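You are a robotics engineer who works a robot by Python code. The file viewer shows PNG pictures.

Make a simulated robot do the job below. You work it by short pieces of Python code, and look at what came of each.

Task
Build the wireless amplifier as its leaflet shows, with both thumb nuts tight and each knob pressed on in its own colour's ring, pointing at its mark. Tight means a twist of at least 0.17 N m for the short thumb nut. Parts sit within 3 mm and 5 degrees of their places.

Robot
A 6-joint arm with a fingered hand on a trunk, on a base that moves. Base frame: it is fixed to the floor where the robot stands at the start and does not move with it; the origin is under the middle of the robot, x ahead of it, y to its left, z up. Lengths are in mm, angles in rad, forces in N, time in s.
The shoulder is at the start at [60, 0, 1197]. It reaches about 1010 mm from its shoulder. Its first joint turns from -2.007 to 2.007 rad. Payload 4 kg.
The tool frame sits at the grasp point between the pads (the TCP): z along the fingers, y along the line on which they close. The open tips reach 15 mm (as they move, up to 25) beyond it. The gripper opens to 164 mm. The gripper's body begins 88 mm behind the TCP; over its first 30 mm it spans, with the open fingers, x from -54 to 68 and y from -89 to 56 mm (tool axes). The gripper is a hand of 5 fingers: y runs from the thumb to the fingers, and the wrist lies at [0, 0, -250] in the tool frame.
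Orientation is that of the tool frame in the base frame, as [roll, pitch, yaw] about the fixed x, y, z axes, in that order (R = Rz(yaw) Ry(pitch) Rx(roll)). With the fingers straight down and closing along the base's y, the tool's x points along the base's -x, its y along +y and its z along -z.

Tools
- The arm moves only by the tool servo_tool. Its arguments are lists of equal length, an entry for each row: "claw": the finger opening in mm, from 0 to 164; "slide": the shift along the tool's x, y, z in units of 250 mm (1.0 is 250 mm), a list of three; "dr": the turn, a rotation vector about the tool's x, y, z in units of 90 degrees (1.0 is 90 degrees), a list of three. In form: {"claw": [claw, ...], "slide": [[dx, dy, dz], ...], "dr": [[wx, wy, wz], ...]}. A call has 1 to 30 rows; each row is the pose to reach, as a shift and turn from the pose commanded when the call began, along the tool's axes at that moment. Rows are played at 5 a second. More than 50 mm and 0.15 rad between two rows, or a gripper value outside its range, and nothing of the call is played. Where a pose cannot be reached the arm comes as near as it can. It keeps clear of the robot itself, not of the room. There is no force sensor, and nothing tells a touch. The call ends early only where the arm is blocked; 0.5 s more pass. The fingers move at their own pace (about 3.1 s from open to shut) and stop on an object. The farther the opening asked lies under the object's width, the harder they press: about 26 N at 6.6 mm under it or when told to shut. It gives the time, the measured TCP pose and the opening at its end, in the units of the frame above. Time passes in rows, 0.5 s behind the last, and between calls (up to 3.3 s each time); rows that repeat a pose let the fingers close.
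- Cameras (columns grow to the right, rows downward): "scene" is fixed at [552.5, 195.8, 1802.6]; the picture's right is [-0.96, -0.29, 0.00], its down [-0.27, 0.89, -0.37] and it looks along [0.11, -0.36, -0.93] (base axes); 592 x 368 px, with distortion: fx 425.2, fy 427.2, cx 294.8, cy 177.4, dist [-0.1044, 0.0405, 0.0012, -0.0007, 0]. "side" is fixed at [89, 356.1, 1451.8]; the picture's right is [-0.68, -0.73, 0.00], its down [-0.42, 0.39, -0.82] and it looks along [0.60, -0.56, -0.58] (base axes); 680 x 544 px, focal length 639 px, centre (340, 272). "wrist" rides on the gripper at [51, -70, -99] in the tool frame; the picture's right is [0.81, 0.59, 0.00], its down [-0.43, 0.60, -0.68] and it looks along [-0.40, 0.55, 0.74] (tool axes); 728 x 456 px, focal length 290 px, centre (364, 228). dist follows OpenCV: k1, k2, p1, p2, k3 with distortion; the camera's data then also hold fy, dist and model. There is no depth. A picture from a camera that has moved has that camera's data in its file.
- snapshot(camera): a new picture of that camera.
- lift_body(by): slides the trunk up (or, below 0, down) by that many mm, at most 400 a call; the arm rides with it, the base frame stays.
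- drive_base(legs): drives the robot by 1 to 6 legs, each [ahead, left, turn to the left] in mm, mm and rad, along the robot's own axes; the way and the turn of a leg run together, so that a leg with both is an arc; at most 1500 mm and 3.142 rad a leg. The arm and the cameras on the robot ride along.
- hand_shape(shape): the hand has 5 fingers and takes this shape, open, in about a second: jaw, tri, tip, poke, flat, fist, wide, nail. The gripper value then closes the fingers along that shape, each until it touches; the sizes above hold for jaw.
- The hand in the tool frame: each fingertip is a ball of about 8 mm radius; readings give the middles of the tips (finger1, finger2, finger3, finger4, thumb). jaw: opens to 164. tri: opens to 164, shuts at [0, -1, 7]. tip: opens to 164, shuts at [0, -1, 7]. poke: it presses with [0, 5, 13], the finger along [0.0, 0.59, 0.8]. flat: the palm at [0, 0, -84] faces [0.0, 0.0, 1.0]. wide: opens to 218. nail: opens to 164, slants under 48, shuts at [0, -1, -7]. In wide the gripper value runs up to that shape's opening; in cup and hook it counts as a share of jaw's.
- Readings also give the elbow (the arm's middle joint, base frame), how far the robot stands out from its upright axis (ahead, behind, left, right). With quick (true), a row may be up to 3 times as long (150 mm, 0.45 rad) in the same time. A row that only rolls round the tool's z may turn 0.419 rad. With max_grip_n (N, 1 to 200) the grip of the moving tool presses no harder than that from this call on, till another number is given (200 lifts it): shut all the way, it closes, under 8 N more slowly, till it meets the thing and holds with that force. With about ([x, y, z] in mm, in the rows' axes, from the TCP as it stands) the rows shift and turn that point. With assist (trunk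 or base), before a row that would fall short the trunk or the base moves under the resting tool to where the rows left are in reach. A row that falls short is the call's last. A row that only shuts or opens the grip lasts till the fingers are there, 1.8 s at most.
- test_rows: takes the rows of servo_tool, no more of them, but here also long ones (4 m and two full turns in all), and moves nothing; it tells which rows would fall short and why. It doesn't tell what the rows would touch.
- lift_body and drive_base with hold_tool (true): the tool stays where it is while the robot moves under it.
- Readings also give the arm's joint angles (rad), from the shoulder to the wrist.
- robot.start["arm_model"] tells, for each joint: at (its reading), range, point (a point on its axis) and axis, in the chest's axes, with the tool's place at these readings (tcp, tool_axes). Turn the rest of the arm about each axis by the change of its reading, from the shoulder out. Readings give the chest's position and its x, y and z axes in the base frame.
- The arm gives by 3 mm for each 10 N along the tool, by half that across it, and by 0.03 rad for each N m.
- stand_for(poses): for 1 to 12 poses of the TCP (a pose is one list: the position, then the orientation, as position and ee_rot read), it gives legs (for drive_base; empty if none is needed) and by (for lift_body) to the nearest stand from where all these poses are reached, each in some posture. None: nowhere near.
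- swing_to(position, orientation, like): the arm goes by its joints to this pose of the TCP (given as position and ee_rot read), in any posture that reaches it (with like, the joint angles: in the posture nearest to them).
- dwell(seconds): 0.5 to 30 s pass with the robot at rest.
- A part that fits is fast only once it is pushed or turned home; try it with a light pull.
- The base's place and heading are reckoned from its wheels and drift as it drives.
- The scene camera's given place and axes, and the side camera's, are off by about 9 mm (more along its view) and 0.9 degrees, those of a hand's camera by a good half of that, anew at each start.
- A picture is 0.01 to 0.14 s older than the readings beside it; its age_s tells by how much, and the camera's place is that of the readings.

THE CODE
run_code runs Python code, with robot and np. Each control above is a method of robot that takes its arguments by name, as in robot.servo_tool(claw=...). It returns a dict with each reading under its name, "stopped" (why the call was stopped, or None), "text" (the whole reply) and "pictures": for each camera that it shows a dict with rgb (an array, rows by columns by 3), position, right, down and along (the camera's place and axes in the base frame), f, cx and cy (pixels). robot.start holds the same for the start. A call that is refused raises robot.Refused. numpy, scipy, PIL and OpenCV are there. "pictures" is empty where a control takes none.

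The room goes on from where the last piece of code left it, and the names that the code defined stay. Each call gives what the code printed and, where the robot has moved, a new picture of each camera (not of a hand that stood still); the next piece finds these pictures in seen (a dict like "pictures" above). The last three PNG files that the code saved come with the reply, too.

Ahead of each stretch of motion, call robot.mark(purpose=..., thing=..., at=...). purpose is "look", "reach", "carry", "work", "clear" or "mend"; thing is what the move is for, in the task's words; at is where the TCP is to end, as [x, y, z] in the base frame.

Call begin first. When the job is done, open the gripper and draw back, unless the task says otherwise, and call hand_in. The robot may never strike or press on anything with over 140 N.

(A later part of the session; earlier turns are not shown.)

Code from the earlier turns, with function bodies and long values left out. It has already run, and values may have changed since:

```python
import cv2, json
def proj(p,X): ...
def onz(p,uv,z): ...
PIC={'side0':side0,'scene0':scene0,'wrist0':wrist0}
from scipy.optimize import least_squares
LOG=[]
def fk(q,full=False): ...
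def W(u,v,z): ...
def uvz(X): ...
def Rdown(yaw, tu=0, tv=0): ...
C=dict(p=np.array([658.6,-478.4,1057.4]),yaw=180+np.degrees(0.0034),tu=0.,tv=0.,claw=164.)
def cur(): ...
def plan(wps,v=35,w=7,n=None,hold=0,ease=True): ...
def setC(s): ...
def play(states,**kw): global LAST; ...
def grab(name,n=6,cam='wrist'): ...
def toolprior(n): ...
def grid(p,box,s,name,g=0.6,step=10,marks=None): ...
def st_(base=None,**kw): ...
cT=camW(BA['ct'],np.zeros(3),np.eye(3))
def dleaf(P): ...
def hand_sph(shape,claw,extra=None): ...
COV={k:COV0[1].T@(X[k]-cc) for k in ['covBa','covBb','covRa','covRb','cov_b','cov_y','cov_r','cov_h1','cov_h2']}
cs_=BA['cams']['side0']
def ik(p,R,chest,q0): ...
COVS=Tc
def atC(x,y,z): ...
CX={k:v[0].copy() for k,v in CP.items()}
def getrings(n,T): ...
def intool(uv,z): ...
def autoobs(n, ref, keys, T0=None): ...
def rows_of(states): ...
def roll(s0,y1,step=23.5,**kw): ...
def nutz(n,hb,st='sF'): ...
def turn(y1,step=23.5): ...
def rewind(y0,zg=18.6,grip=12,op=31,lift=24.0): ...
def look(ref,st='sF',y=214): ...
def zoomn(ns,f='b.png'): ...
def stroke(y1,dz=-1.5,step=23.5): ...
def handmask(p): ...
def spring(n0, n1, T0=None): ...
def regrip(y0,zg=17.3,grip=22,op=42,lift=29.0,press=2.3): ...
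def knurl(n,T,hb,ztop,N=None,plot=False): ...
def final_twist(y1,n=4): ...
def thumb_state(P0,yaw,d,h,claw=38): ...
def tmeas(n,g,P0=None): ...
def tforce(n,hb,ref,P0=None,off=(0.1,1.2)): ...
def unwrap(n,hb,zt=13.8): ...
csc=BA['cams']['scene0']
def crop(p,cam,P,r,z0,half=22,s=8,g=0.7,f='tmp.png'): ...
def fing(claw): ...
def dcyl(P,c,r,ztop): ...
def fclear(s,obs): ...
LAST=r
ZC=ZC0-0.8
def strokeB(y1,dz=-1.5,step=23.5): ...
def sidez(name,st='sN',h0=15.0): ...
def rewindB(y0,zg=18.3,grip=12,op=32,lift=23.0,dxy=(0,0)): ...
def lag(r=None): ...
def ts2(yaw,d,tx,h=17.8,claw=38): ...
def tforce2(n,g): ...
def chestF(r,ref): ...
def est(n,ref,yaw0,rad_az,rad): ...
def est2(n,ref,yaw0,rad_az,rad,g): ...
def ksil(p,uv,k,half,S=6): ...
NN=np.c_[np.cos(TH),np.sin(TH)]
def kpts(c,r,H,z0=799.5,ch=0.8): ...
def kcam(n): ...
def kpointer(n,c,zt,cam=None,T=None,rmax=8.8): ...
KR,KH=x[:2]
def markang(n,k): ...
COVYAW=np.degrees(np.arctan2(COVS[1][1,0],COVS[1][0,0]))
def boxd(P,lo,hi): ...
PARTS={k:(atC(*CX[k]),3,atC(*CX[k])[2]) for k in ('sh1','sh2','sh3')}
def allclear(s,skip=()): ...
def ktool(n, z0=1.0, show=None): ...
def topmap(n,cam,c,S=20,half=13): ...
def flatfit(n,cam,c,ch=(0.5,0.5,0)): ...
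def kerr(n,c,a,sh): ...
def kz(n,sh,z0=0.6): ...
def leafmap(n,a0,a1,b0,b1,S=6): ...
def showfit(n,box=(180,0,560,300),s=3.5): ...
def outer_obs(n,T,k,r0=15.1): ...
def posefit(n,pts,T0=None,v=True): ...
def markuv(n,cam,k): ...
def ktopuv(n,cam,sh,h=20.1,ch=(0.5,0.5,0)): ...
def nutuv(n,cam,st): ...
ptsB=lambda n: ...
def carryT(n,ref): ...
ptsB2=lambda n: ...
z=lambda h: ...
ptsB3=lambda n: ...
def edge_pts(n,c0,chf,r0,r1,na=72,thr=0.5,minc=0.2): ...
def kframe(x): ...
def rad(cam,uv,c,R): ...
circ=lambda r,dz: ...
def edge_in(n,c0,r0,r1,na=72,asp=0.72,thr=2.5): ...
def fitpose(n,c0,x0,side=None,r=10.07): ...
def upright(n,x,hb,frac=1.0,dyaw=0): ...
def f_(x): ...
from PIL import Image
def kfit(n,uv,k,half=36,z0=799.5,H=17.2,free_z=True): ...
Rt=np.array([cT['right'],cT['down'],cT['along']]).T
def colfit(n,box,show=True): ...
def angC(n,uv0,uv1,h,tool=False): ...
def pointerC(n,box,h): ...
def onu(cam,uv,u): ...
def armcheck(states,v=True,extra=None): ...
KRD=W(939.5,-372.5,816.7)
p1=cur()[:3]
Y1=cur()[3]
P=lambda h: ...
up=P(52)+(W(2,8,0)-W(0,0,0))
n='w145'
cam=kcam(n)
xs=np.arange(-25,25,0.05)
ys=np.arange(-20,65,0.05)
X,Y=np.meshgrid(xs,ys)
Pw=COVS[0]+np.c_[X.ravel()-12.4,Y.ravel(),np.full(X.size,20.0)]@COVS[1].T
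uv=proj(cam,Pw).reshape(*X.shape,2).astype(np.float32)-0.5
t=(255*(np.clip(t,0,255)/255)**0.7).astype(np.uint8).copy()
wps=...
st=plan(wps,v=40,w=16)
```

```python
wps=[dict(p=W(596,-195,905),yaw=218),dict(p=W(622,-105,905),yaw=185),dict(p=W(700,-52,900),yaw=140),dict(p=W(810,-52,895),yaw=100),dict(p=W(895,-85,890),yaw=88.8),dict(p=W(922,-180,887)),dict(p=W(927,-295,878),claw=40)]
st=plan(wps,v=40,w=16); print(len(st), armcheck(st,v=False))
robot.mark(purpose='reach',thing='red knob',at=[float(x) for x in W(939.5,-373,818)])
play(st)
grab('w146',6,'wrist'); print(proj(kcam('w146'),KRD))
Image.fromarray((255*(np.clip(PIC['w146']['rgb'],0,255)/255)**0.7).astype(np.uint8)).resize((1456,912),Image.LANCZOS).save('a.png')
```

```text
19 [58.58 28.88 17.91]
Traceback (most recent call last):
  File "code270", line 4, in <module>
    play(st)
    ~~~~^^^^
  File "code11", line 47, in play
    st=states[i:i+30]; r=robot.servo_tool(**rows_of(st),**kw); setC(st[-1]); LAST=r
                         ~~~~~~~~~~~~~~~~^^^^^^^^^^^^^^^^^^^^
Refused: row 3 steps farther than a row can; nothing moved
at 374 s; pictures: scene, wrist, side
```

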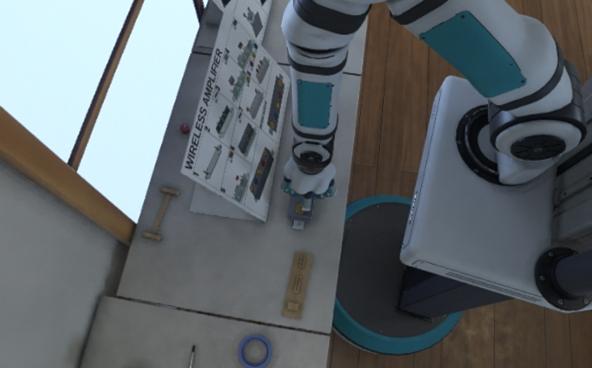

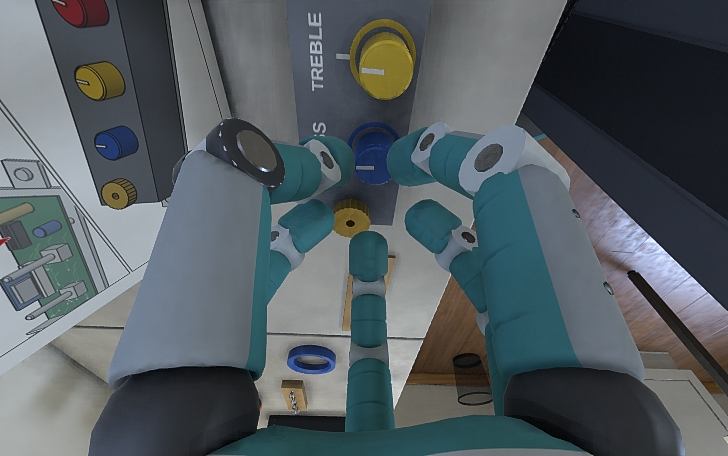

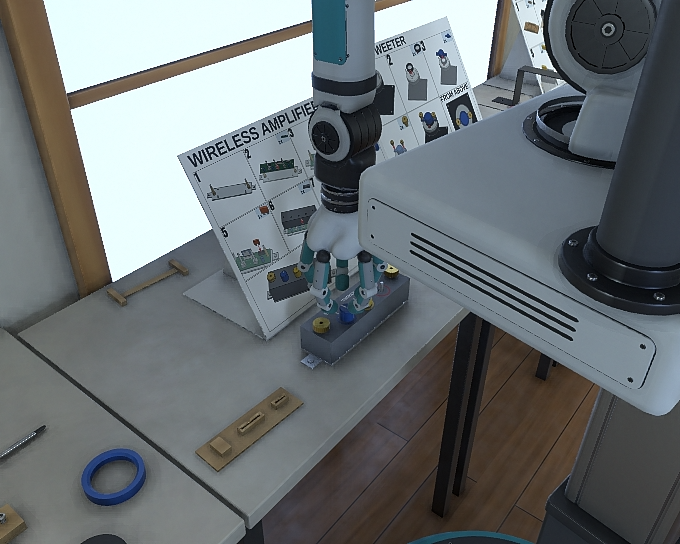

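```python
wps=[dict(p=W(596,-195,905),yaw=219),dict(p=W(622,-105,905),yaw=196),dict(p=W(700,-42,900),yaw=170),dict(p=W(810,-40,895),yaw=142),dict(p=W(895,-76,890),yaw=118),dict(p=W(924,-180,887),yaw=96),dict(p=W(927,-295,878),yaw=88.8,claw=40)]
st=plan(wps,v=38,w=8); print(len(st)); wc=armcheck(st); print(wc)
dd=np.diff(np.vstack([cur(),st]),axis=0); print(np.abs(dd[:,3]).max(),np.linalg.norm(dd[:,:3],axis=1).max())
if wc.min()>15 and np.abs(dd[:,3]).max()<8.55:
    robot.mark(purpose='reach',thing='red knob',at=[float(x) for x in W(939.5,-373,818)])
    play(st)
    grab('w146',6,'wrist'); print(proj(kcam('w146'),KRD))
    Image.fromarray((255*(np.clip(PIC['w146']['rgb'],0,255)/255)**0.7).astype(np.uint8)).resize((1456,912),Image.LANCZOS).save('a.png')
```

```text
23
[ 591. -222.  899.] [226.  -0.  -0.  36.] arm/hand/window [199.  87. 355.] q [-0.19  0.75  2.41 -0.07 -0.02 -2.1 ]
[ 595. -201.  905.] [221.  -0.  -0.  36.] arm/hand/window [198.  85. 351.] q [-0.25  0.73  2.41  0.23  0.01 -2.25]
[ 601. -171.  905.] [213.  -0.  -0.  36.] arm/hand/window [191.  78. 345.] q [-0.35  0.73  2.38  0.04  0.03 -1.83]
[ 610. -140.  905.] [206.  -0.  -0.  36.] arm/hand/window [184.  72. 333.] q [-0.43  0.74  2.33  0.02  0.07 -1.6 ]
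[ 619. -112.  905.] [198.  -0.  -0.  36.] arm/hand/window [174.  71. 317.] q [-0.5   0.75  2.28  0.01  0.11 -1.39]
[632. -88. 905.] [191.  -0.  -0.  36.] arm/hand/window [165.  72. 305.] q [-0.55  0.77  2.22  0.01  0.15 -1.21]
[654. -65. 903.] [183.  -0.  -0.  36.] arm/hand/window [151.  71. 285.] q [-0.58  0.8   2.13  0.    0.21 -1.05]
[681. -49. 901.] [176.  -0.  -0.  36.] arm/hand/window [135.  69. 262.] q [-0.59  0.83  2.04  0.    0.27 -0.91]
[706. -41. 900.] [168.  -0.  -0.  36.] arm/hand/window [120.  65. 237.] q [-0.58  0.86  1.95  0.    0.32 -0.79]
[734. -38. 898.] [161.  -0.  -0.  36.] arm/hand/window [103.  60. 207.] q [-0.56  0.9   1.86  0.    0.38 -0.67]
[765. -37. 897.] [153.  -0.  -0.  36.] arm/hand/window [ 88.  52. 174.] q [-0.54  0.94  1.76  0.    0.43 -0.57]
[795. -38. 896.] [146.  -0.  -0.  36.] arm/hand/window [ 77.  50. 141.] q [-0.51  0.99  1.66  0.    0.49 -0.46]
[824. -43. 894.] [138.  -0.  -0.  36.] arm/hand/window [ 70.  48. 111.] q [-0.49  1.03  1.56  0.    0.55 -0.35]
[854. -52. 893.] [131.  -0.  -0.  36.] arm/hand/window [66. 42. 82.] q [-0.45  1.08  1.45  0.    0.61 -0.26]
[881. -66. 891.] [123.  -0.  -0.  36.] arm/hand/window [66. 40. 56.] q [-0.42  1.13  1.35  0.    0.66 -0.16]
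[900. -81. 890.] [116.  -0.  -0.  36.] arm/hand/window [68. 39. 39.] q [-0.39  1.16  1.28  0.    0.69 -0.06]
[ 912. -112.  889.] [107.  -0.  -0.  36.] arm/hand/window [65. 33. 31.] q [-0.34  1.18  1.25  0.    0.71  0.03]
[ 920. -151.  888.] [100.  -0.  -0.  36.] arm/hand/window [63. 31. 23.] q [-0.27  1.18  1.25  0.    0.71  0.1 ]
[ 925. -189.  887.] [95. -0. -0. 36.] arm/hand/window [65. 31. 21.] q [-0.21  1.19  1.24  0.    0.71  0.13]
[ 928. -224.  884.] [92. -0. -0. 37.] arm/hand/window [66. 31. 18.] q [-0.16  1.2   1.23  0.    0.71  0.13]
[ 929. -259.  881.] [90. -0. -0. 38.] arm/hand/window [64. 35. 17.] q [-0.1   1.21  1.22  0.    0.71  0.11]
[ 928. -283.  879.] [89. -0. -0. 39.] arm/hand/window [62. 38. 18.] q [-0.07  1.21  1.21  0.    0.71  0.09]
[ 927. -295.  878.] [89. -0. -0. 40.] arm/hand/window [60. 36. 19.] q [-0.05  1.22  1.21  0.    0.71  0.07]
[60.1  30.74 17.23]
8.366296320348312 40.62439894616302
t379.0 stop=None cmd uvz [ 927. -295.  878.] yaw 88.8 read-cmd [0.14 4.14 1.8 ] [ 6.  -1.7  2.1] fk-cmd [-1.18  3.37  3.55] [ 5.  -1.7  1.5] w 39.9
   q [-0.049, 1.203, 0.0, 1.232, 0.009, 0.703, 0.065] chest [263.8, -194.5, 1324.0] tips [[26.6, -7.9, 7.2], [16.3, 22.6, 7.0], [-15.6, 23.2, 6.2], [-26.1, -7.7, 7.3], [0.0, -27.8, 6.0]]
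[304.07 230.13]
at 379 s; pictures: scene, wrist, side, a.png
```

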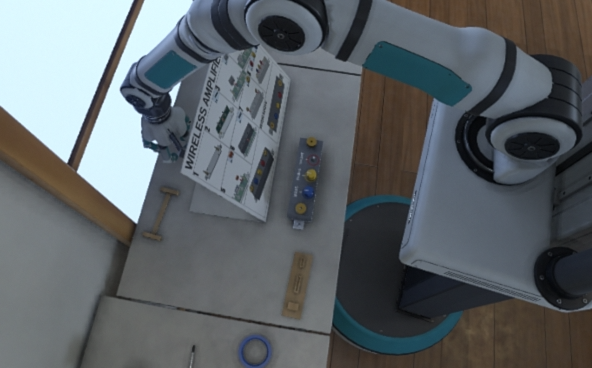

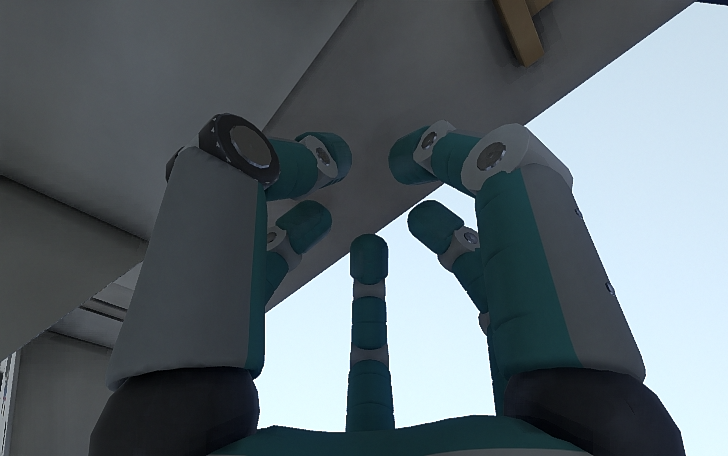

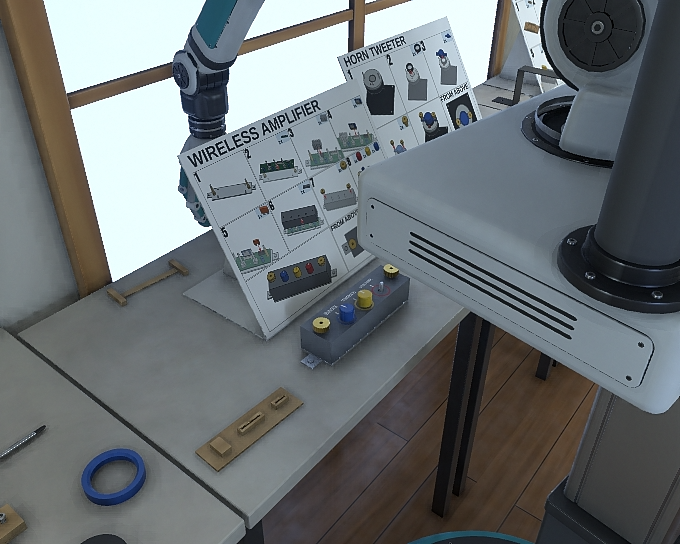

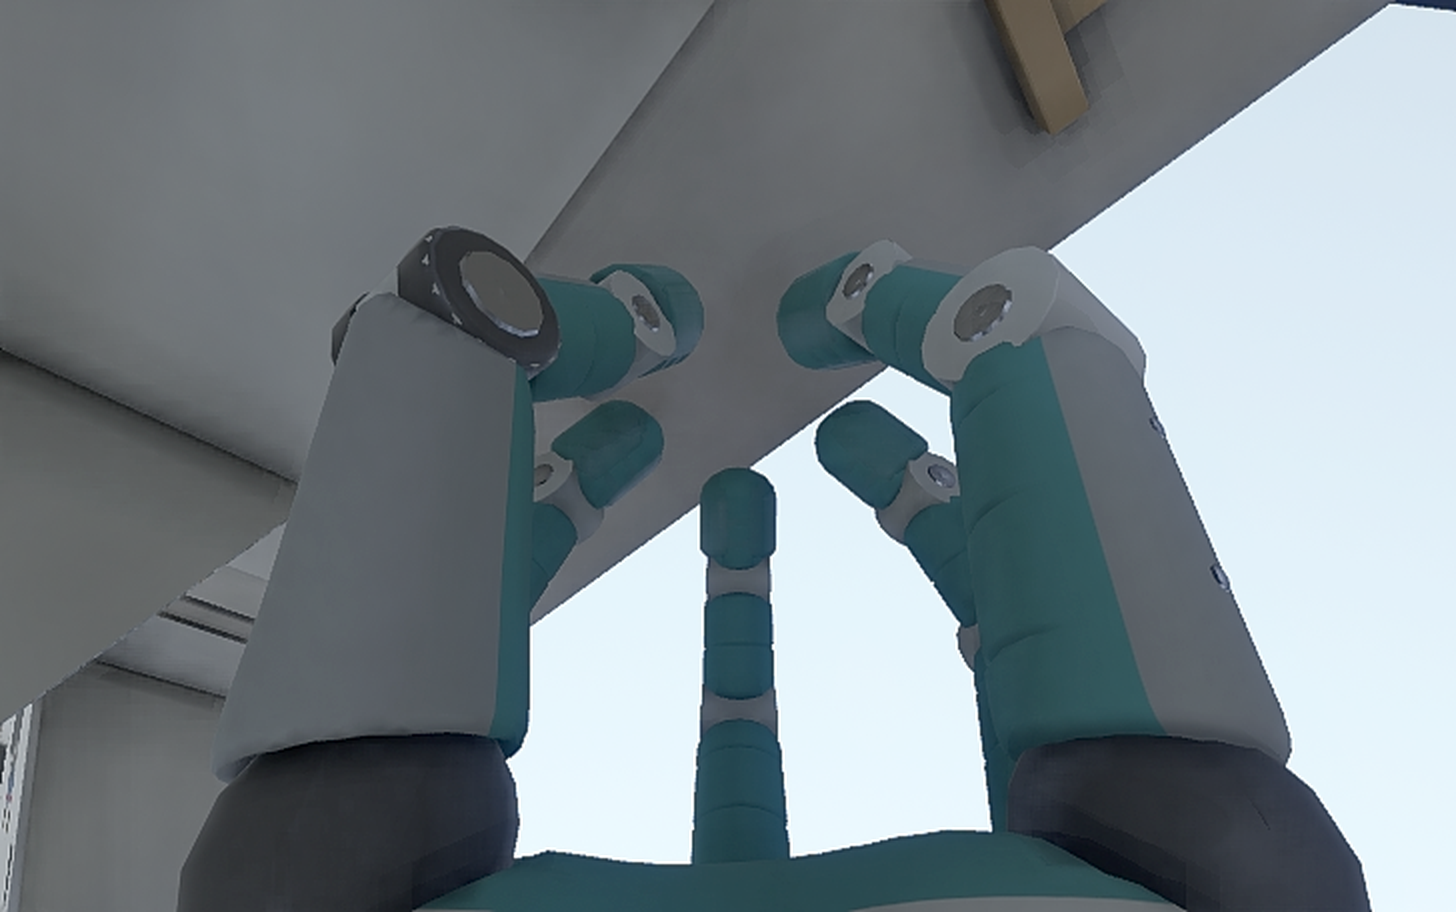

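```python
grab('s146',8,'side'); grab('c146',8,'scene')
st=plan([dict(p=W(935,-355,860)),dict(p=W(939.5,-376,836))],v=30,w=8); print(len(st),armcheck(st,v=False))
play(st)
grab('w147',8,'wrist'); uv=proj(kcam('w147'),KRD-[0,0,8]); print(uv)
grid(PIC['w147'],(int(uv[0])-50,int(uv[1])-50,int(uv[0])+50,int(uv[1])+50),8,'a.png',g=0.6)
grid(PIC['s146'],(290,255,420,375),8,'b.png',g=0.7)
```

```text
6 [38.06 36.41  7.5 ]
t380.7 stop=None cmd uvz [ 939.5 -376.   836. ] yaw 88.8 read-cmd [0.11 0.68 4.  ] [6.  0.5 2.1] fk-cmd [-0.07  2.02  5.06] [ 5.3 -2.3  2.7] w 40.0
   q [0.073, 1.367, 0.0, 1.012, 0.009, 0.759, -0.058] chest [263.9, -195.0, 1324.0] tips [[26.6, -7.9, 7.2], [16.3, 22.6, 7.0], [-15.6, 23.2, 6.2], [-26.1, -7.7, 7.3], [0.0, -27.8, 6.0]]
[372.   176.08]
at 381 s; pictures: scene, wrist, side, a.png, b.png
```

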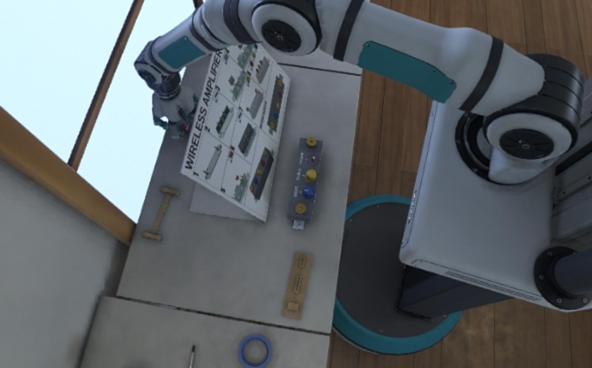

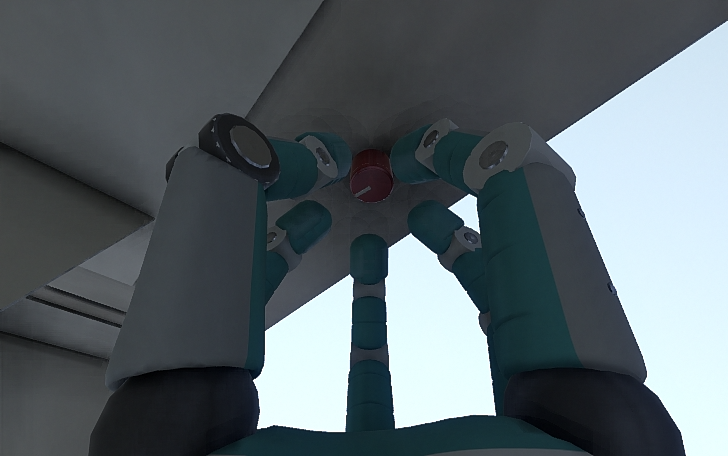

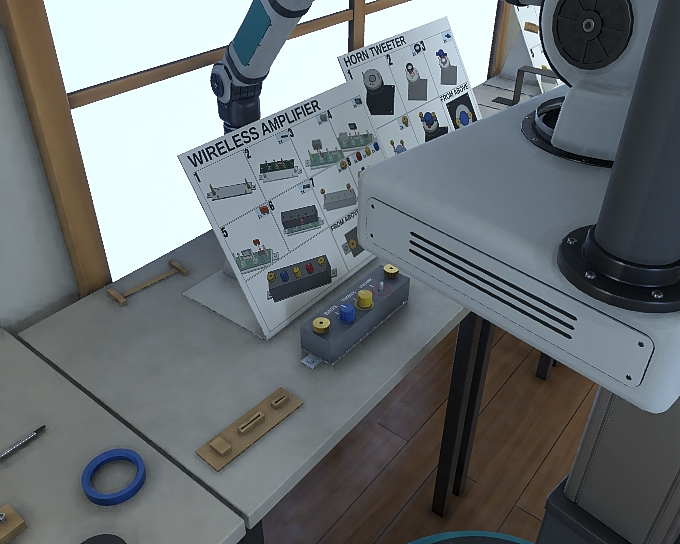

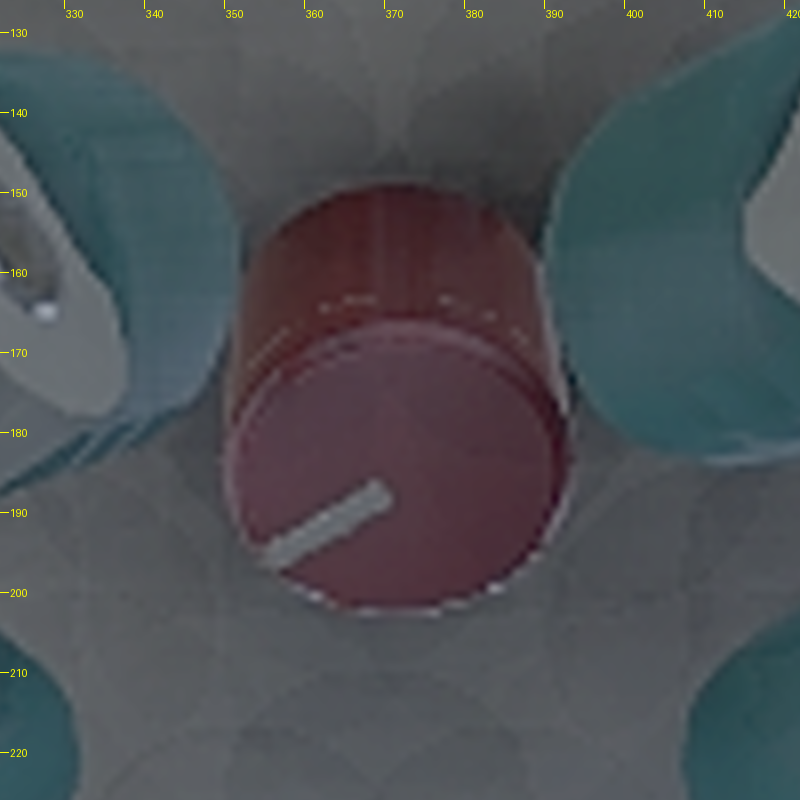

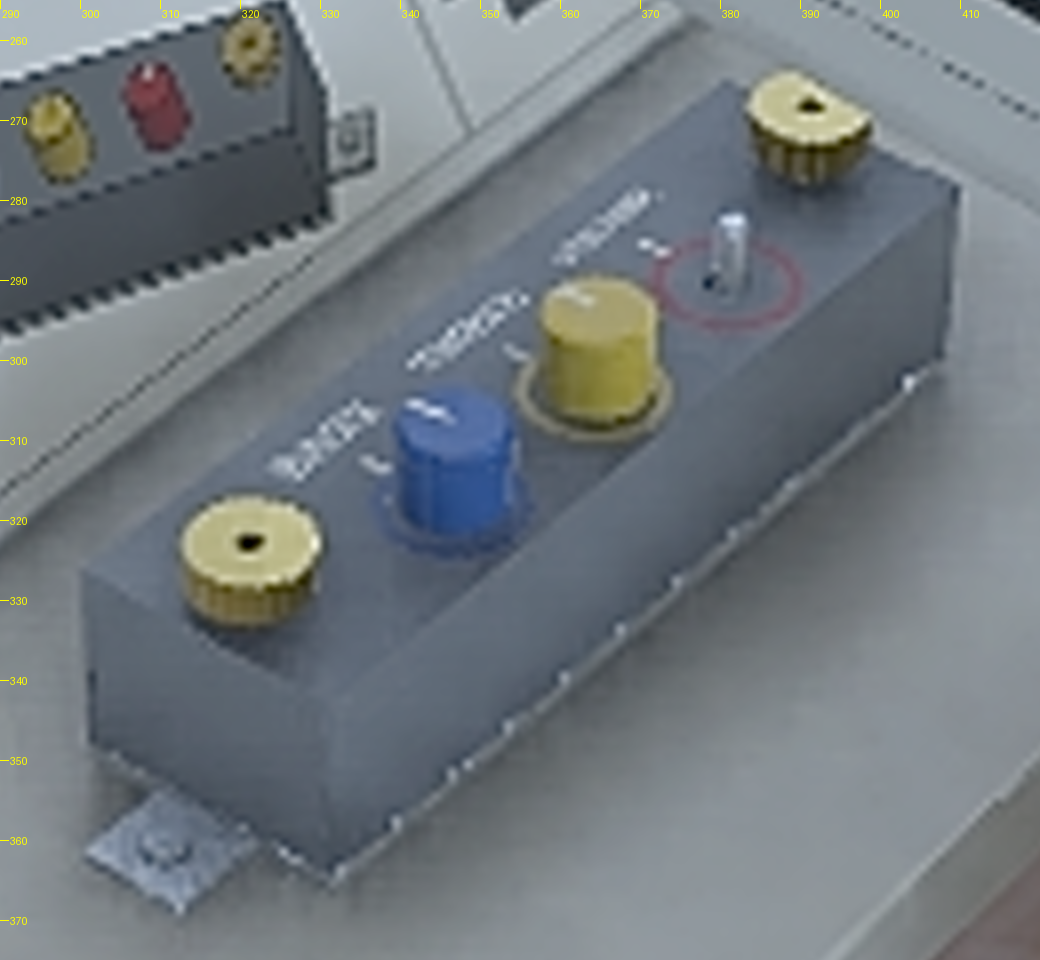

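```python
n='w147'
c,a=kfit(n,(371,177),'r'); c2,a2=kfit(n,(371,177),'r',free_z=False)
cam=kcam(n); Rc=np.array([cam['right'],cam['down'],cam['along']]).T
def tooled(c,a):
    ct=cT['position']+Rt@Rc.T@(c-cam['position']); d=Rt@Rc.T@[np.cos(np.radians(a)),np.sin(np.radians(a)),0]; ta=np.degrees(np.arctan2(d[1],d[0]))
    print('knob top in tool',ct,'pointer tool angle %.1f'%ta,'place yaw %.1f'%((COVYAW+ta)%360)); return ct,ta
ct,ta=tooled(c,a); tooled(c2,a2); print(uvz(toolprior(n)[0]-cur()[:3]), Rt@Rc.T@[0,0,-1])
grid(PIC[n],(331,137,411,217),10,'a.png',g=0.6,marks=list(proj(cam,kpts(c,KR,17.2,c[2]-17.2))[::3]))
# where is shaft 3 now (side camera), against earlier pictures
for k in ('sh3',):
    print(proj(cs_,atC(*CX[k])))
for nm in [x for x in PIC if x[0]=='s'][-14:]:
    t=PIC[nm]['rgb'][279:286,377:387].astype(float).mean(2); w=np.clip(t-np.median(t)-0.4*(t.max()-np.median(t)),0,None); yy,xx=np.mgrid[279:286,377:387]
    print(nm,((w*xx).sum()/w.sum()+0.5).round(2),((w*yy).sum()/w.sum()+0.5).round(2),t.max().round(0))
```

```text
w147 top centre uvz [ 939.44 -372.79  817.15] dz 0.45 rms 0.47 pointer az -92.1 / -86.6 r 5.03 [1.9 7.4]
w147 top centre uvz [ 939.64 -372.99  816.7 ] dz 0.00 rms 0.50 pointer az -92.1 / -86.3 r 5.03 [1.9 7.4]
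knob top in tool [ 1.95 -0.62 21.9 ] pointer tool angle -178.9 place yaw 189.8
knob top in tool [ 1.79 -0.39 22.35] pointer tool angle -179.0 place yaw 189.8
[0.21 1.08 3.04] [-0.01 -0.    1.  ]
[381.62 282.35]
s107 381.68 282.47 241.0
s114 381.65 283.6 170.0
s118 384.72 282.08 81.0
s122 384.91 284.81 123.0
s124 383.78 284.43 136.0
s126 381.48 282.38 185.0
s133 380.93 282.58 193.0
s134 386.17 283.13 134.0
s135 386.17 283.12 134.0
s136 381.19 283.94 209.0
s137 381.19 283.93 209.0
s144 381.61 282.55 146.0
s145 381.72 282.5 221.0
s146 381.67 282.77 214.0
at 381 s; pictures: a.png
```

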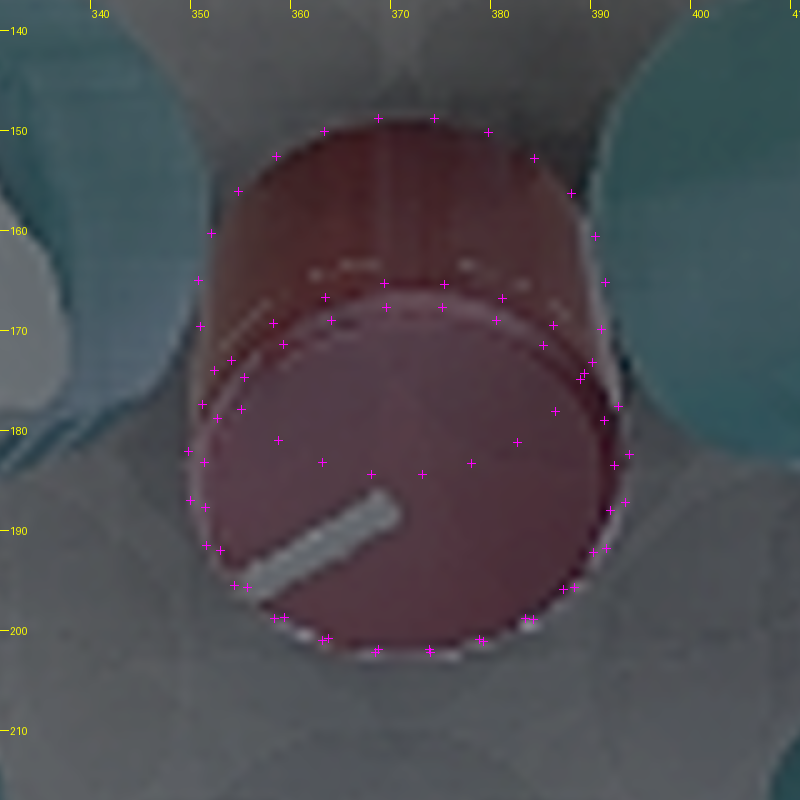

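```python
R=Rdown(88.8,0,0); p0=cur()[:3]; g=p0+R@np.array([2.2,-2.1,21.6]); lat=np.r_[(g-p0)[:2],0]
st=[st_(p=p0+lat*0.6+[0,0,-4],claw=40),st_(p=p0+lat+[0,0,-11],claw=38),st_(p=p0+lat+[0,0,-18],claw=35),st_(p=g,claw=32)]
print(uvz(g),armcheck(st,v=False))
play(st)
n='w148'; grab(n,8,'wrist'); KCUR='r'
cam=kcam(n); Rc=np.array([cam['right'],cam['down'],cam['along']]).T
c,a=kfit(n,proj(cam,KRD-[0,0,4]),'r',free_z=False); ct,ta=tooled(c,a); print(uvz(toolprior(n)[0]))
cK,aK=ktool(n,0.8,'b.png')
```

```text
[ 937.78 -373.49  814.4 ] [22.21 43.33  8.02]
t382.0 stop=None cmd uvz [ 937.78 -373.49  814.4 ] yaw 88.8 read-cmd [0.6 3.8 2.2] [4.  0.5 2.1] fk-cmd [-0.06  2.92  3.87] [ 3.9 -0.2  2.1] w 32.5
   q [0.068, 1.421, 0.0, 0.97, 0.007, 0.749, -0.051] chest [264.0, -194.9, 1324.0] tips [[18.2, -5.8, 4.4], [12.4, 15.5, 4.1], [-11.9, 15.2, 4.1], [-19.1, -6.2, 4.0], [-0.2, -21.8, 4.7]]
w148 top centre uvz [ 939.17 -372.26  816.7 ] dz -0.00 rms 1.74 pointer az -90.1 / -94.8 r 4.66 [2.  8.2]
knob top in tool [-1.28  1.41 -0.26] pointer tool angle 179.0 place yaw 187.8
[ 937.98 -370.77  816.44]
w148 centre [-1.6   1.67  0.8 ] n 37 rms 0.19 pointer tool angle 178.8 / -179.0 at r 4.66 [2.  8.2]
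at 382 s; pictures: scene, wrist, side, b.png
```

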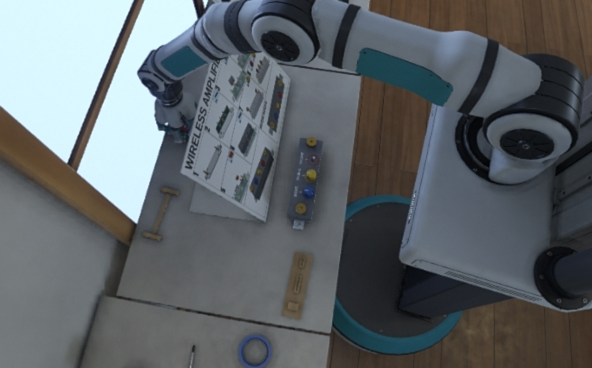

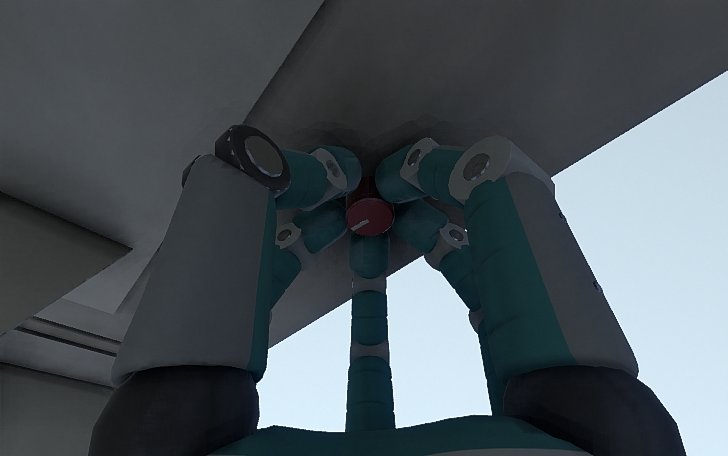

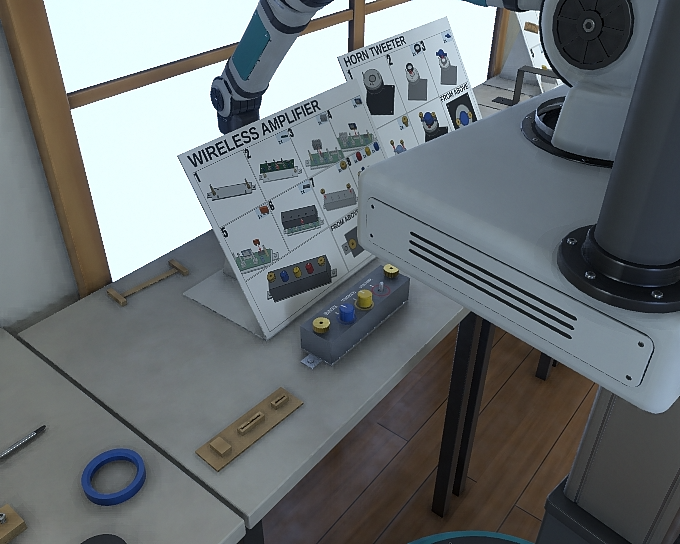

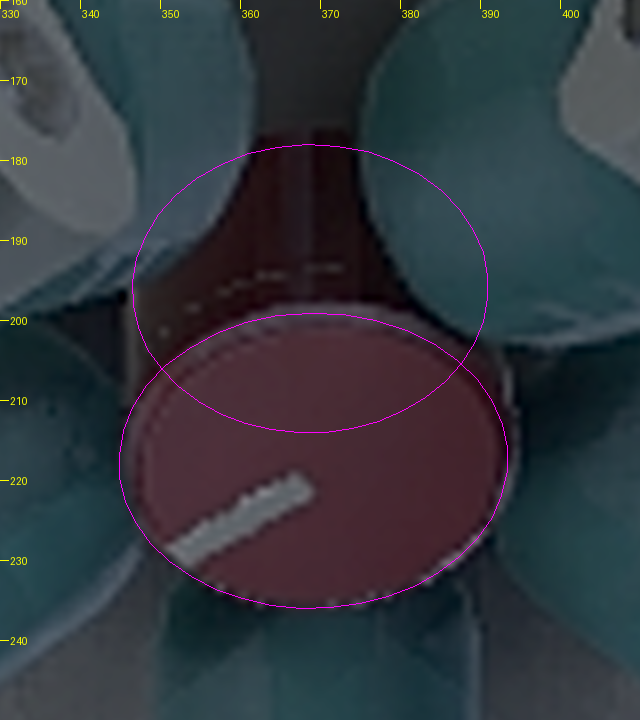

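```python
t=robot.test_rows(**rows_of([cur()])); print(t['text'])
print(LAST['text'])
for t_,r_ in LOG:
    if 26<=t_[6]<=36 and r_['shape']=='jaw':
        T=np.array(r_['fingertips']); print(round(r_['t'],1),t_[6],uvz(t_[:3]).round(0),r_['width'],np.hypot(T[:,0],T[:,1]).round(1),T[:,2])
```

```text
every row is in reach
fingertips at the last pose, as now bent (base frame): [[975.0, -218.0, 812.0], [997.0, -225.0, 812.0], [996.0, -249.0, 813.0], [974.0, -255.0, 812.0], [959.0, -236.0, 812.0]]
t: 382.0
position: [980.7, -235.5, 816.6]
ee_rot: [-3.141, -0.004, 1.552]
width: 32.5
shape: jaw
fingertips: [[18.2, -5.8, 4.4], [12.4, 15.5, 4.1], [-11.9, 15.2, 4.1], [-19.1, -6.2, 4.0], [-0.2, -21.8, 4.7]]
joint angles: [0.068, 1.421, 0.0, 0.97, 0.007, 0.749, -0.051]
elbow: [675.6, -218.6, 1338.7]
joints allow a turn about the tool's z of: [2.967, -2.967]
trunk travel left (down, up): [-851.0, 139.0]
robot x, y, heading: [261.3, -194.2, 0.004]
stands out: [779.0, 349.0, 318.0, 318.0]
chest position: [264.0, -194.9, 1324.0]
chest axes: [[1.0, 0.0034, -0.0024], [-0.0034, 1.0, -0.0007], [0.0024, 0.0007, 1.0]]
147.9 34.0 [ 516. -337.  829.] 34.0 [24.3 24.7 25.8 24.2 25.6] [6.3 7.4 6.3 6.4 6.1]
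207.0 31.0 [ 600. -370.  861.] 29.4 [19.2 20.7 20.9 18.6 17.8] [4.2 3.9 4.4 3.7 4.1]
207.9 31.0 [ 600. -370.  868.] 31.5 [18.1 18.7 20.7 18.6 17.8] [4.4 4.2 3.3 3.7 4.1]
237.8 34.0 [946.  15. 858.] 35.1 [24.7 25.4 25.3 25.6 25.8] [5.5 7.  6.4 6.7 5.7]
318.8 31.0 [ 600. -371.  862.] 30.3 [23.2 23.9 21.6 22.9 23.1] [6.6 6.2 6.  5.9 6.7]
323.5 36.0 [ 600. -371.  876.] 35.1 [24.4 24.7 24.4 24.4 25.5] [6.1 6.5 5.3 7.  6.6]
326.3 30.0 [ 667. -117.  852.] 31.1 [23.1 23.2 24.  23.5 22.7] [7.1 6.1 6.2 7.2 6.9]
339.1 33.0 [ 588. -282.  880.] 34.2 [23.9 24.6 25.7 25.  25.2] [5.7 6.2 7.8 5.8 5.5]
340.8 28.0 [ 520. -219.  850.] 28.4 [22.  22.  22.  22.5 22.3] [5.8 6.  6.7 6.  6.6]
373.9 36.0 [ 589. -232.  896.] 36.4 [26.1 26.4 25.9 26.2 25.9] [7.4 6.8 6.6 7.5 6.2]
382.0 32.0 [ 938. -373.  814.] 32.5 [19.1 19.8 19.3 20.1 21.8] [4.4 4.1 4.1 4.  4.7]
at 382 s; pictures: scene, wrist, side
```

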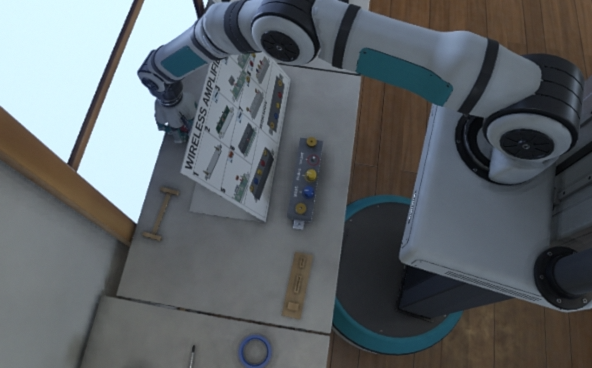

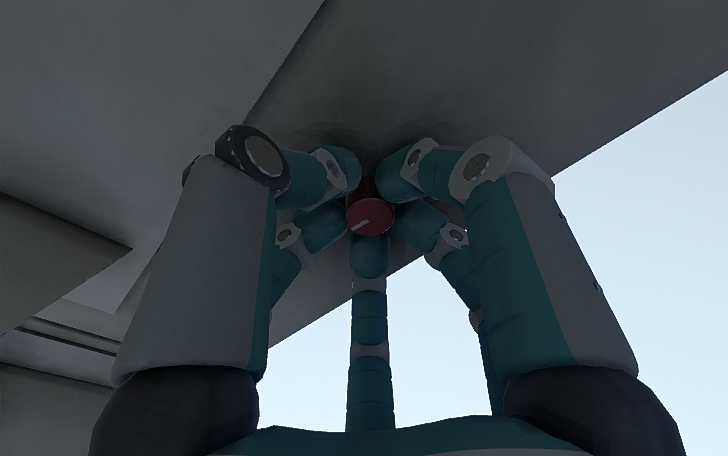

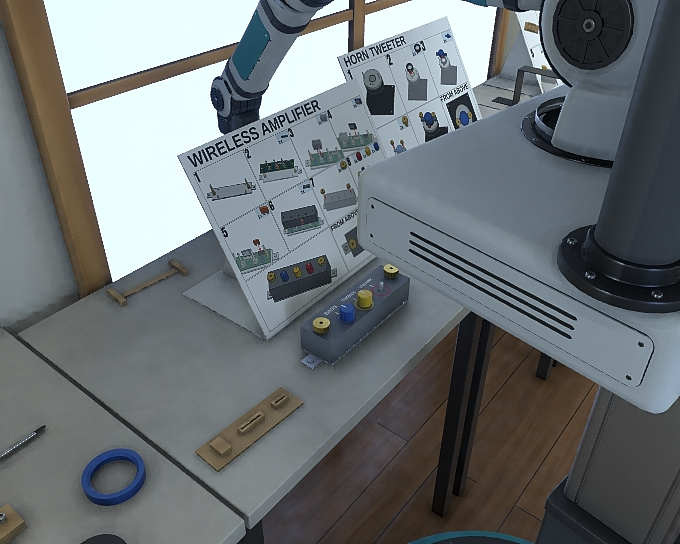

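```python
for t_,r_ in LOG:
    if 200<r_['t']<216 or 325<r_['t']<329 or 340<r_['t']<344:
        T=np.array(r_['fingertips']); print(round(r_['t'],1),t_[3:].round(0),uvz(t_[:3]).round(1),round(r_['position'][2]-t_[2],1),r_['width'],np.hypot(T[:,0],T[:,1]).round(1),T[:,2])
# height of the knob's top from the size of its face
n='w148'; p=PIC[n]; rgb=p['rgb'].astype(np.float32)
for z0 in (-2,-1,0,1):
    ktool(n,z0)
# bottom edge of the knob towards the camera
col=rgb[168:184,365:372].mean(1); print(np.c_[np.arange(168,184)+0.5,col].round(1))
for z0,cc in ((0.8,(-1.6,1.67)),):
    for dz in (0,-1,-2):
        ray=cT['position']+(np.r_[cc,z0]-cT['position'])*(z0+dz-cT['position'][2])/(z0-cT['position'][2])
        d=cT['position'][:2]-ray[:2]; d/=np.linalg.norm(d); print(dz,ray.round(2),proj(cT,ray+np.r_[d*KR,17.2]))
```

```text
202.6 [222.   0.   0.   0.] [ 600.1 -370.   863. ] -1.2 29.0 [18.9 17.7 16.3 17.2 19.2] [4.5 5.2 3.7 3.3 5.3]
206.3 [-95.   0.   0.   0.] [ 600.1 -370.   861.5] -0.4 28.0 [18.  18.5 19.1 17.1 17.7] [4.3 3.7 4.1 4.1 3.5]
207.0 [-95.   0.   0.  31.] [ 600.1 -370.   861.5] 1.1 29.4 [19.2 20.7 20.9 18.6 17.8] [4.2 3.9 4.4 3.7 4.1]
207.9 [-95.   0.   0.  31.] [ 600.1 -370.   868.5] -0.5 31.5 [18.1 18.7 20.7 18.6 17.8] [4.4 4.2 3.3 3.7 4.1]
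211.8 [-5.  0.  0.  0.] [ 600.1 -370.   860.3] 1.1 20.5 [17.  17.3 17.5 16.8 17.4] [5.8 6.  5.4 5.2 6.4]
213.3 [-42.   0.   0.   0.] [ 600.1 -370.   861.3] 0.1 20.2 [15.9 17.5 17.8 16.5 16.4] [5.8 4.9 6.5 6.7 6.2]
214.6 [-72.   0.   0.   0.] [ 600.1 -370.   861.3] -0.1 18.8 [10.4 12.1 17.3 14.  11.1] [3.3 2.4 1.3 3.2 3.6]
326.3 [-29.   0.   0.  30.] [ 667.3 -117.3  852. ] 1.6 31.1 [23.1 23.2 24.  23.5 22.7] [7.1 6.1 6.2 7.2 6.9]
328.9 [-29.   0.   0.   8.] [ 668.4 -119.1  817.8] -0.3 16.8 [15.6 17.2 15.8 16.2 15.7] [6.1 5.8 5.7 6.6 6.6]
340.8 [27.  0.  0. 28.] [ 520.4 -219.2  850. ] 0.8 28.4 [22.  22.  22.  22.5 22.3] [5.8 6.  6.7 6.  6.6]
343.4 [27.  0.  0.  8.] [ 520.8 -218.9  818. ] -1.0 16.3 [16.4 15.5 15.5 14.2 15.8] [6.1 5.9 6.2 5.7 5.9]
w148 centre [-0.1  -0.67 -2.  ] n 38 rms 0.25 pointer tool angle 178.8 / 176.9 at r 4.71 [2.  8.1]
w148 centre [-0.63  0.17 -1.  ] n 37 rms 0.22 pointer tool angle 178.8 / 178.4 at r 4.69 [2.  8.2]
w148 centre [-1.16  1.01  0.  ] n 37 rms 0.20 pointer tool angle 178.8 / 179.8 at r 4.67 [2.  8.2]
w148 centre [-1.71  1.84  1.  ] n 37 rms 0.18 pointer tool angle 178.8 / -178.7 at r 4.65 [2.  8.2]
[[168.5  14.9  16.3  17.6]
 [169.5  14.6  15.9  17.3]
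 [170.5  13.9  15.3  16.7]
 [171.5  13.7  14.7  16.1]
 [172.5  12.9  13.9  15.1]
 [173.5  13.1  14.   15. ]
 [174.5  12.7  13.   14.1]
 [175.5  15.   14.   15.6]
 [176.5  11.6   8.1  10.1]
 [177.5  11.3   5.6   8.1]
 [178.5  12.4   5.6   7.9]
 [179.5  12.    5.    7.6]
 [180.5  12.3   5.7   7.6]
 [181.5  12.1   5.3   7.1]
 [182.5  12.    5.9   7.4]
 [183.5  11.6   5.7   7.7]]
0 [-1.6   1.67  0.8 ] [368.45 177.93]
-1 [-1.11  0.95 -0.2 ] [368.45 177.51]
-2 [-0.61  0.24 -1.2 ] [368.44 177.09]
at 382 s; pictures: none, as the robot has not moved
```

```python
g2=cur()[:3]+R@np.array([0,-0.7,-2.5])
robot.mark(purpose='mend',thing='red knob',at=[float(x) for x in g2])
play([st_(p=g2,claw=38),st_(p=g2,claw=38)]); lag()
n='w149'; grab(n,8,'wrist'); cam=kcam(n); Rc=np.array([cam['right'],cam['down'],cam['along']]).T
def kfit2(n,uv,k):
    P=ksil(PIC[n],uv,k,36); sup=(P@NN.T).max(0)
    def pts(x):
        q=kpts(np.r_[x[0],x[1]],KR,17.2,0); q[:,2]=x[2]+17.2-q[:,2]; return q
    s=least_squares(lambda x:(proj(cT,pts(x))@NN.T).max(0)-sup,[0,0,5.],loss='soft_l1',f_scale=0.3); print(n,'size-based top in tool',s.x.round(2),'rms %.2f'%np.sqrt((s.fun**2).mean())); return s.x,pts(s.x)
kfit2('w139',(372,198),'b'); kfit2('w147',(371,177),'r'); x,pp=kfit2(n,(370,205),'r')
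c,a=kfit(n,proj(cam,KRD-[0,0,4]),'r',free_z=False); ct,ta=tooled(c,a)
grid(PIC[n],(331,160,411,245),10,'a.png',g=0.6,marks=list(proj(cT,pp)[::3]))
```

```text
t382.9 stop=None cmd uvz [ 937.09 -373.38  816.9 ] yaw 88.8 read-cmd [-0.1   2.37  1.9 ] [ 4.  -1.7  2.1] fk-cmd [1.47 2.63 4.56] [ 3.6 -4.2  3.1] w 39.7
   q [0.068, 1.412, 0.0, 0.979, 0.007, 0.745, -0.052] chest [264.0, -194.9, 1324.0] tips [[25.9, -8.8, 6.3], [17.2, 21.0, 5.9], [-16.4, 21.6, 5.8], [-26.2, -8.6, 6.0], [-0.4, -26.7, 5.8]]
lag [ 1.  3. -1. -0.  1.] R [27.4 27.1 27.1 27.6 26.7]
w139 size-based top in tool [0.47 1.64 6.46] rms 0.65
w147 size-based top in tool [ 2.04 -0.79 21.58] rms 0.46
w149 size-based top in tool [ 0.17 -0.01  1.66] rms 0.61
Traceback (most recent call last):
  File "code277", line 11, in <module>
    c,a=kfit(n,proj(cam,KRD-[0,0,4]),'r',free_z=False); ct,ta=tooled(c,a)
        ~~~~^^^^^^^^^^^^^^^^^^^^^^^^^^^^^^^^^^^^^^^^^^
  File "code253", line 4, in kfit
    c0=onz(cam,np.array(uv,float),z0+H/2)
  File "code3", line 38, in onz
    o,d=ray(p,uv);return o+d*(z-o[2])/d[2]
        ~~~^^^^^^
TypeError: 'numpy.ndarray' object is not callable
at 383 s; pictures: scene, wrist, side
```

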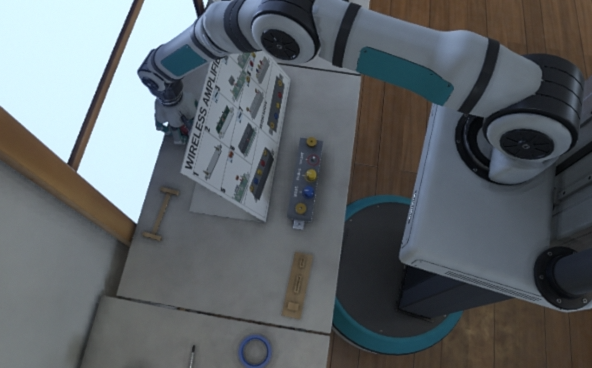

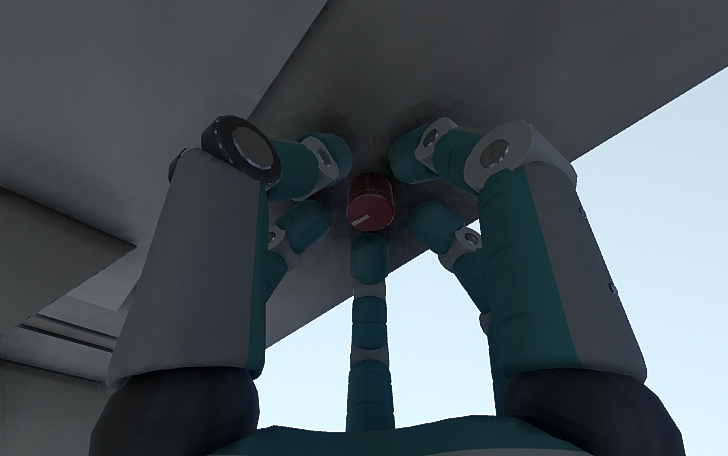

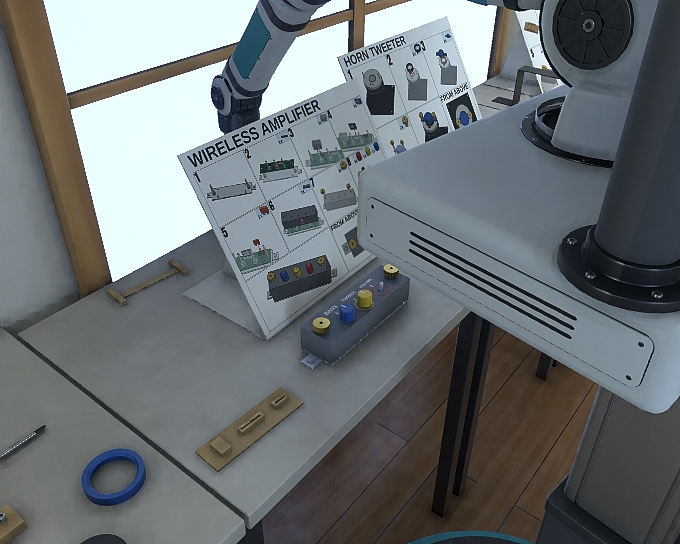

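```python
import linecache
src=''.join(linecache.getlines(onz.__code__.co_filename)); i=src.index('def ray('); j=src.index('\ndef ',i); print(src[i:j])
alld=[k for k in linecache.cache if k.startswith('code') and any(l.startswith('def ray(') for l in linecache.getlines(k))]; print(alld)
exec(src[i:j],globals())
c,a=kfit(n,proj(cam,KRD-[0,0,4]),'r',free_z=False); ct,ta=tooled(c,a)
grid(PIC[n],(331,160,411,245),10,'a.png',g=0.6,marks=list(proj(cT,pp)[::3]))
print(uvz(onz(csc,np.array([185.0,128.8]),808)))
```

```text
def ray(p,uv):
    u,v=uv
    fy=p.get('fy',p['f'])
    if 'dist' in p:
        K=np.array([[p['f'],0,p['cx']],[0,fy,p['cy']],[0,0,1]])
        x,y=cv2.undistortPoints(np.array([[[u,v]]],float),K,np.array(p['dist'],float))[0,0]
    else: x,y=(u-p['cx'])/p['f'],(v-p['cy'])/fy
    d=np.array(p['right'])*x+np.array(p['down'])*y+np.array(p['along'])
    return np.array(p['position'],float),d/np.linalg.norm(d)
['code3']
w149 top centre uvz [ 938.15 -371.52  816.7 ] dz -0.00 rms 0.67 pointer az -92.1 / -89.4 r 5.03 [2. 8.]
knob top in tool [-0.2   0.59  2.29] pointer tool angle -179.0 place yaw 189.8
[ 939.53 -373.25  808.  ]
at 383 s; pictures: a.png
```

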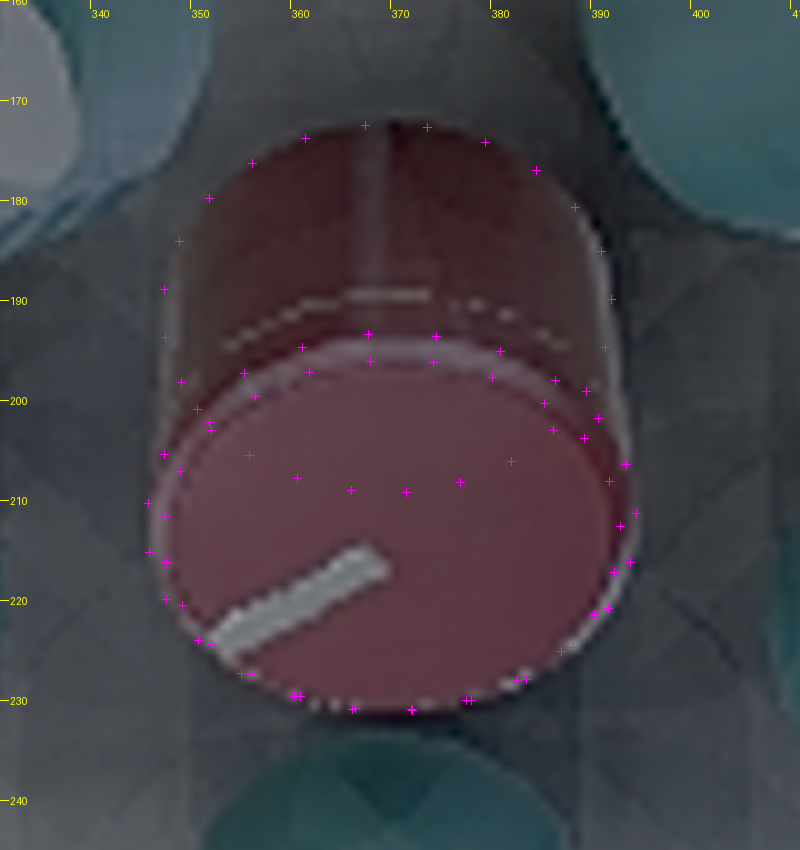

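```python
g3=cur()[:3]+R@np.array([0.2,-0.8,0.5])
robot.mark(purpose='reach',thing='red knob',at=[float(x) for x in g3])
play([st_(p=g3,claw=30),st_(p=g3,claw=8),st_(p=g3,claw=8)],max_grip_n=14); lag()
n='w150'; grab(n,8,'wrist'); KCUR='r'; cK,aK=ktool(n,1.3,'b.png'); print('place yaw',(COVYAW+aK)%360)
print(CX, COV.keys())
```

```text
t385.0 stop=None cmd uvz [ 936.33 -373.06  816.4 ] yaw 88.8 read-cmd [0.67 2.85 3.1 ] [ 4.  -1.7  2.1] fk-cmd [0.81 2.59 4.86] [ 3.7 -2.2  3.1] w 17.7
   q [0.068, 1.41, 0.0, 0.984, 0.007, 0.744, -0.052] chest [263.9, -194.9, 1324.0] tips [[14.3, -5.8, 5.6], [9.1, 13.6, 6.2], [-8.6, 12.6, 5.5], [-15.0, -4.8, 6.6], [0.5, -15.7, 5.5]]
lag [ 4. -2.  2.  0. -2.] R [15.4 16.4 15.3 15.7 15.7]
w150 centre [-1.27  1.47  1.3 ] n 38 rms 0.14 pointer tool angle 176.8 / 179.7 at r 4.67 [1.9 7.9]
place yaw 185.62184790168848
{'sF': array([ -0.62, -87.72,   9.63]), 'sN': array([-0.35, 88.56,  9.45]), 'sh1': array([-12.4 ,  43.88,  15.95]), 'sh2': array([-12.44,   0.01,  15.93]), 'sh3': array([-12.53, -43.93,  15.84]), 'Ra': array([ -29.34, -101.28,   -0.  ]), 'Rb': array([  29.41, -101.09,   -0.  ]), 'Ba': array([-29.08, 101.27,  -0.01]), 'Bb': array([ 29.36, 101.31,  -0.  ]), 'Rb0': array([  29.35, -101.27,  -40.92]), 'Ra0': array([ -29.1, -101.4,  -41.2]), 'lfA': array([ 106.41, -125.04,   -2.04]), 'lfB': array([109.63, -42.63,   5.63]), 'Bb0': array([ 29.35, 101.3 , -41.  ]), 'nA': array([ -0.62, -87.72,  13.5 ])} dict_keys(['covBa', 'covBb', 'covRa', 'covRb', 'cov_b', 'cov_y', 'cov_r', 'cov_h1', 'cov_h2'])
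at 385 s; pictures: scene, wrist, side, b.png
```

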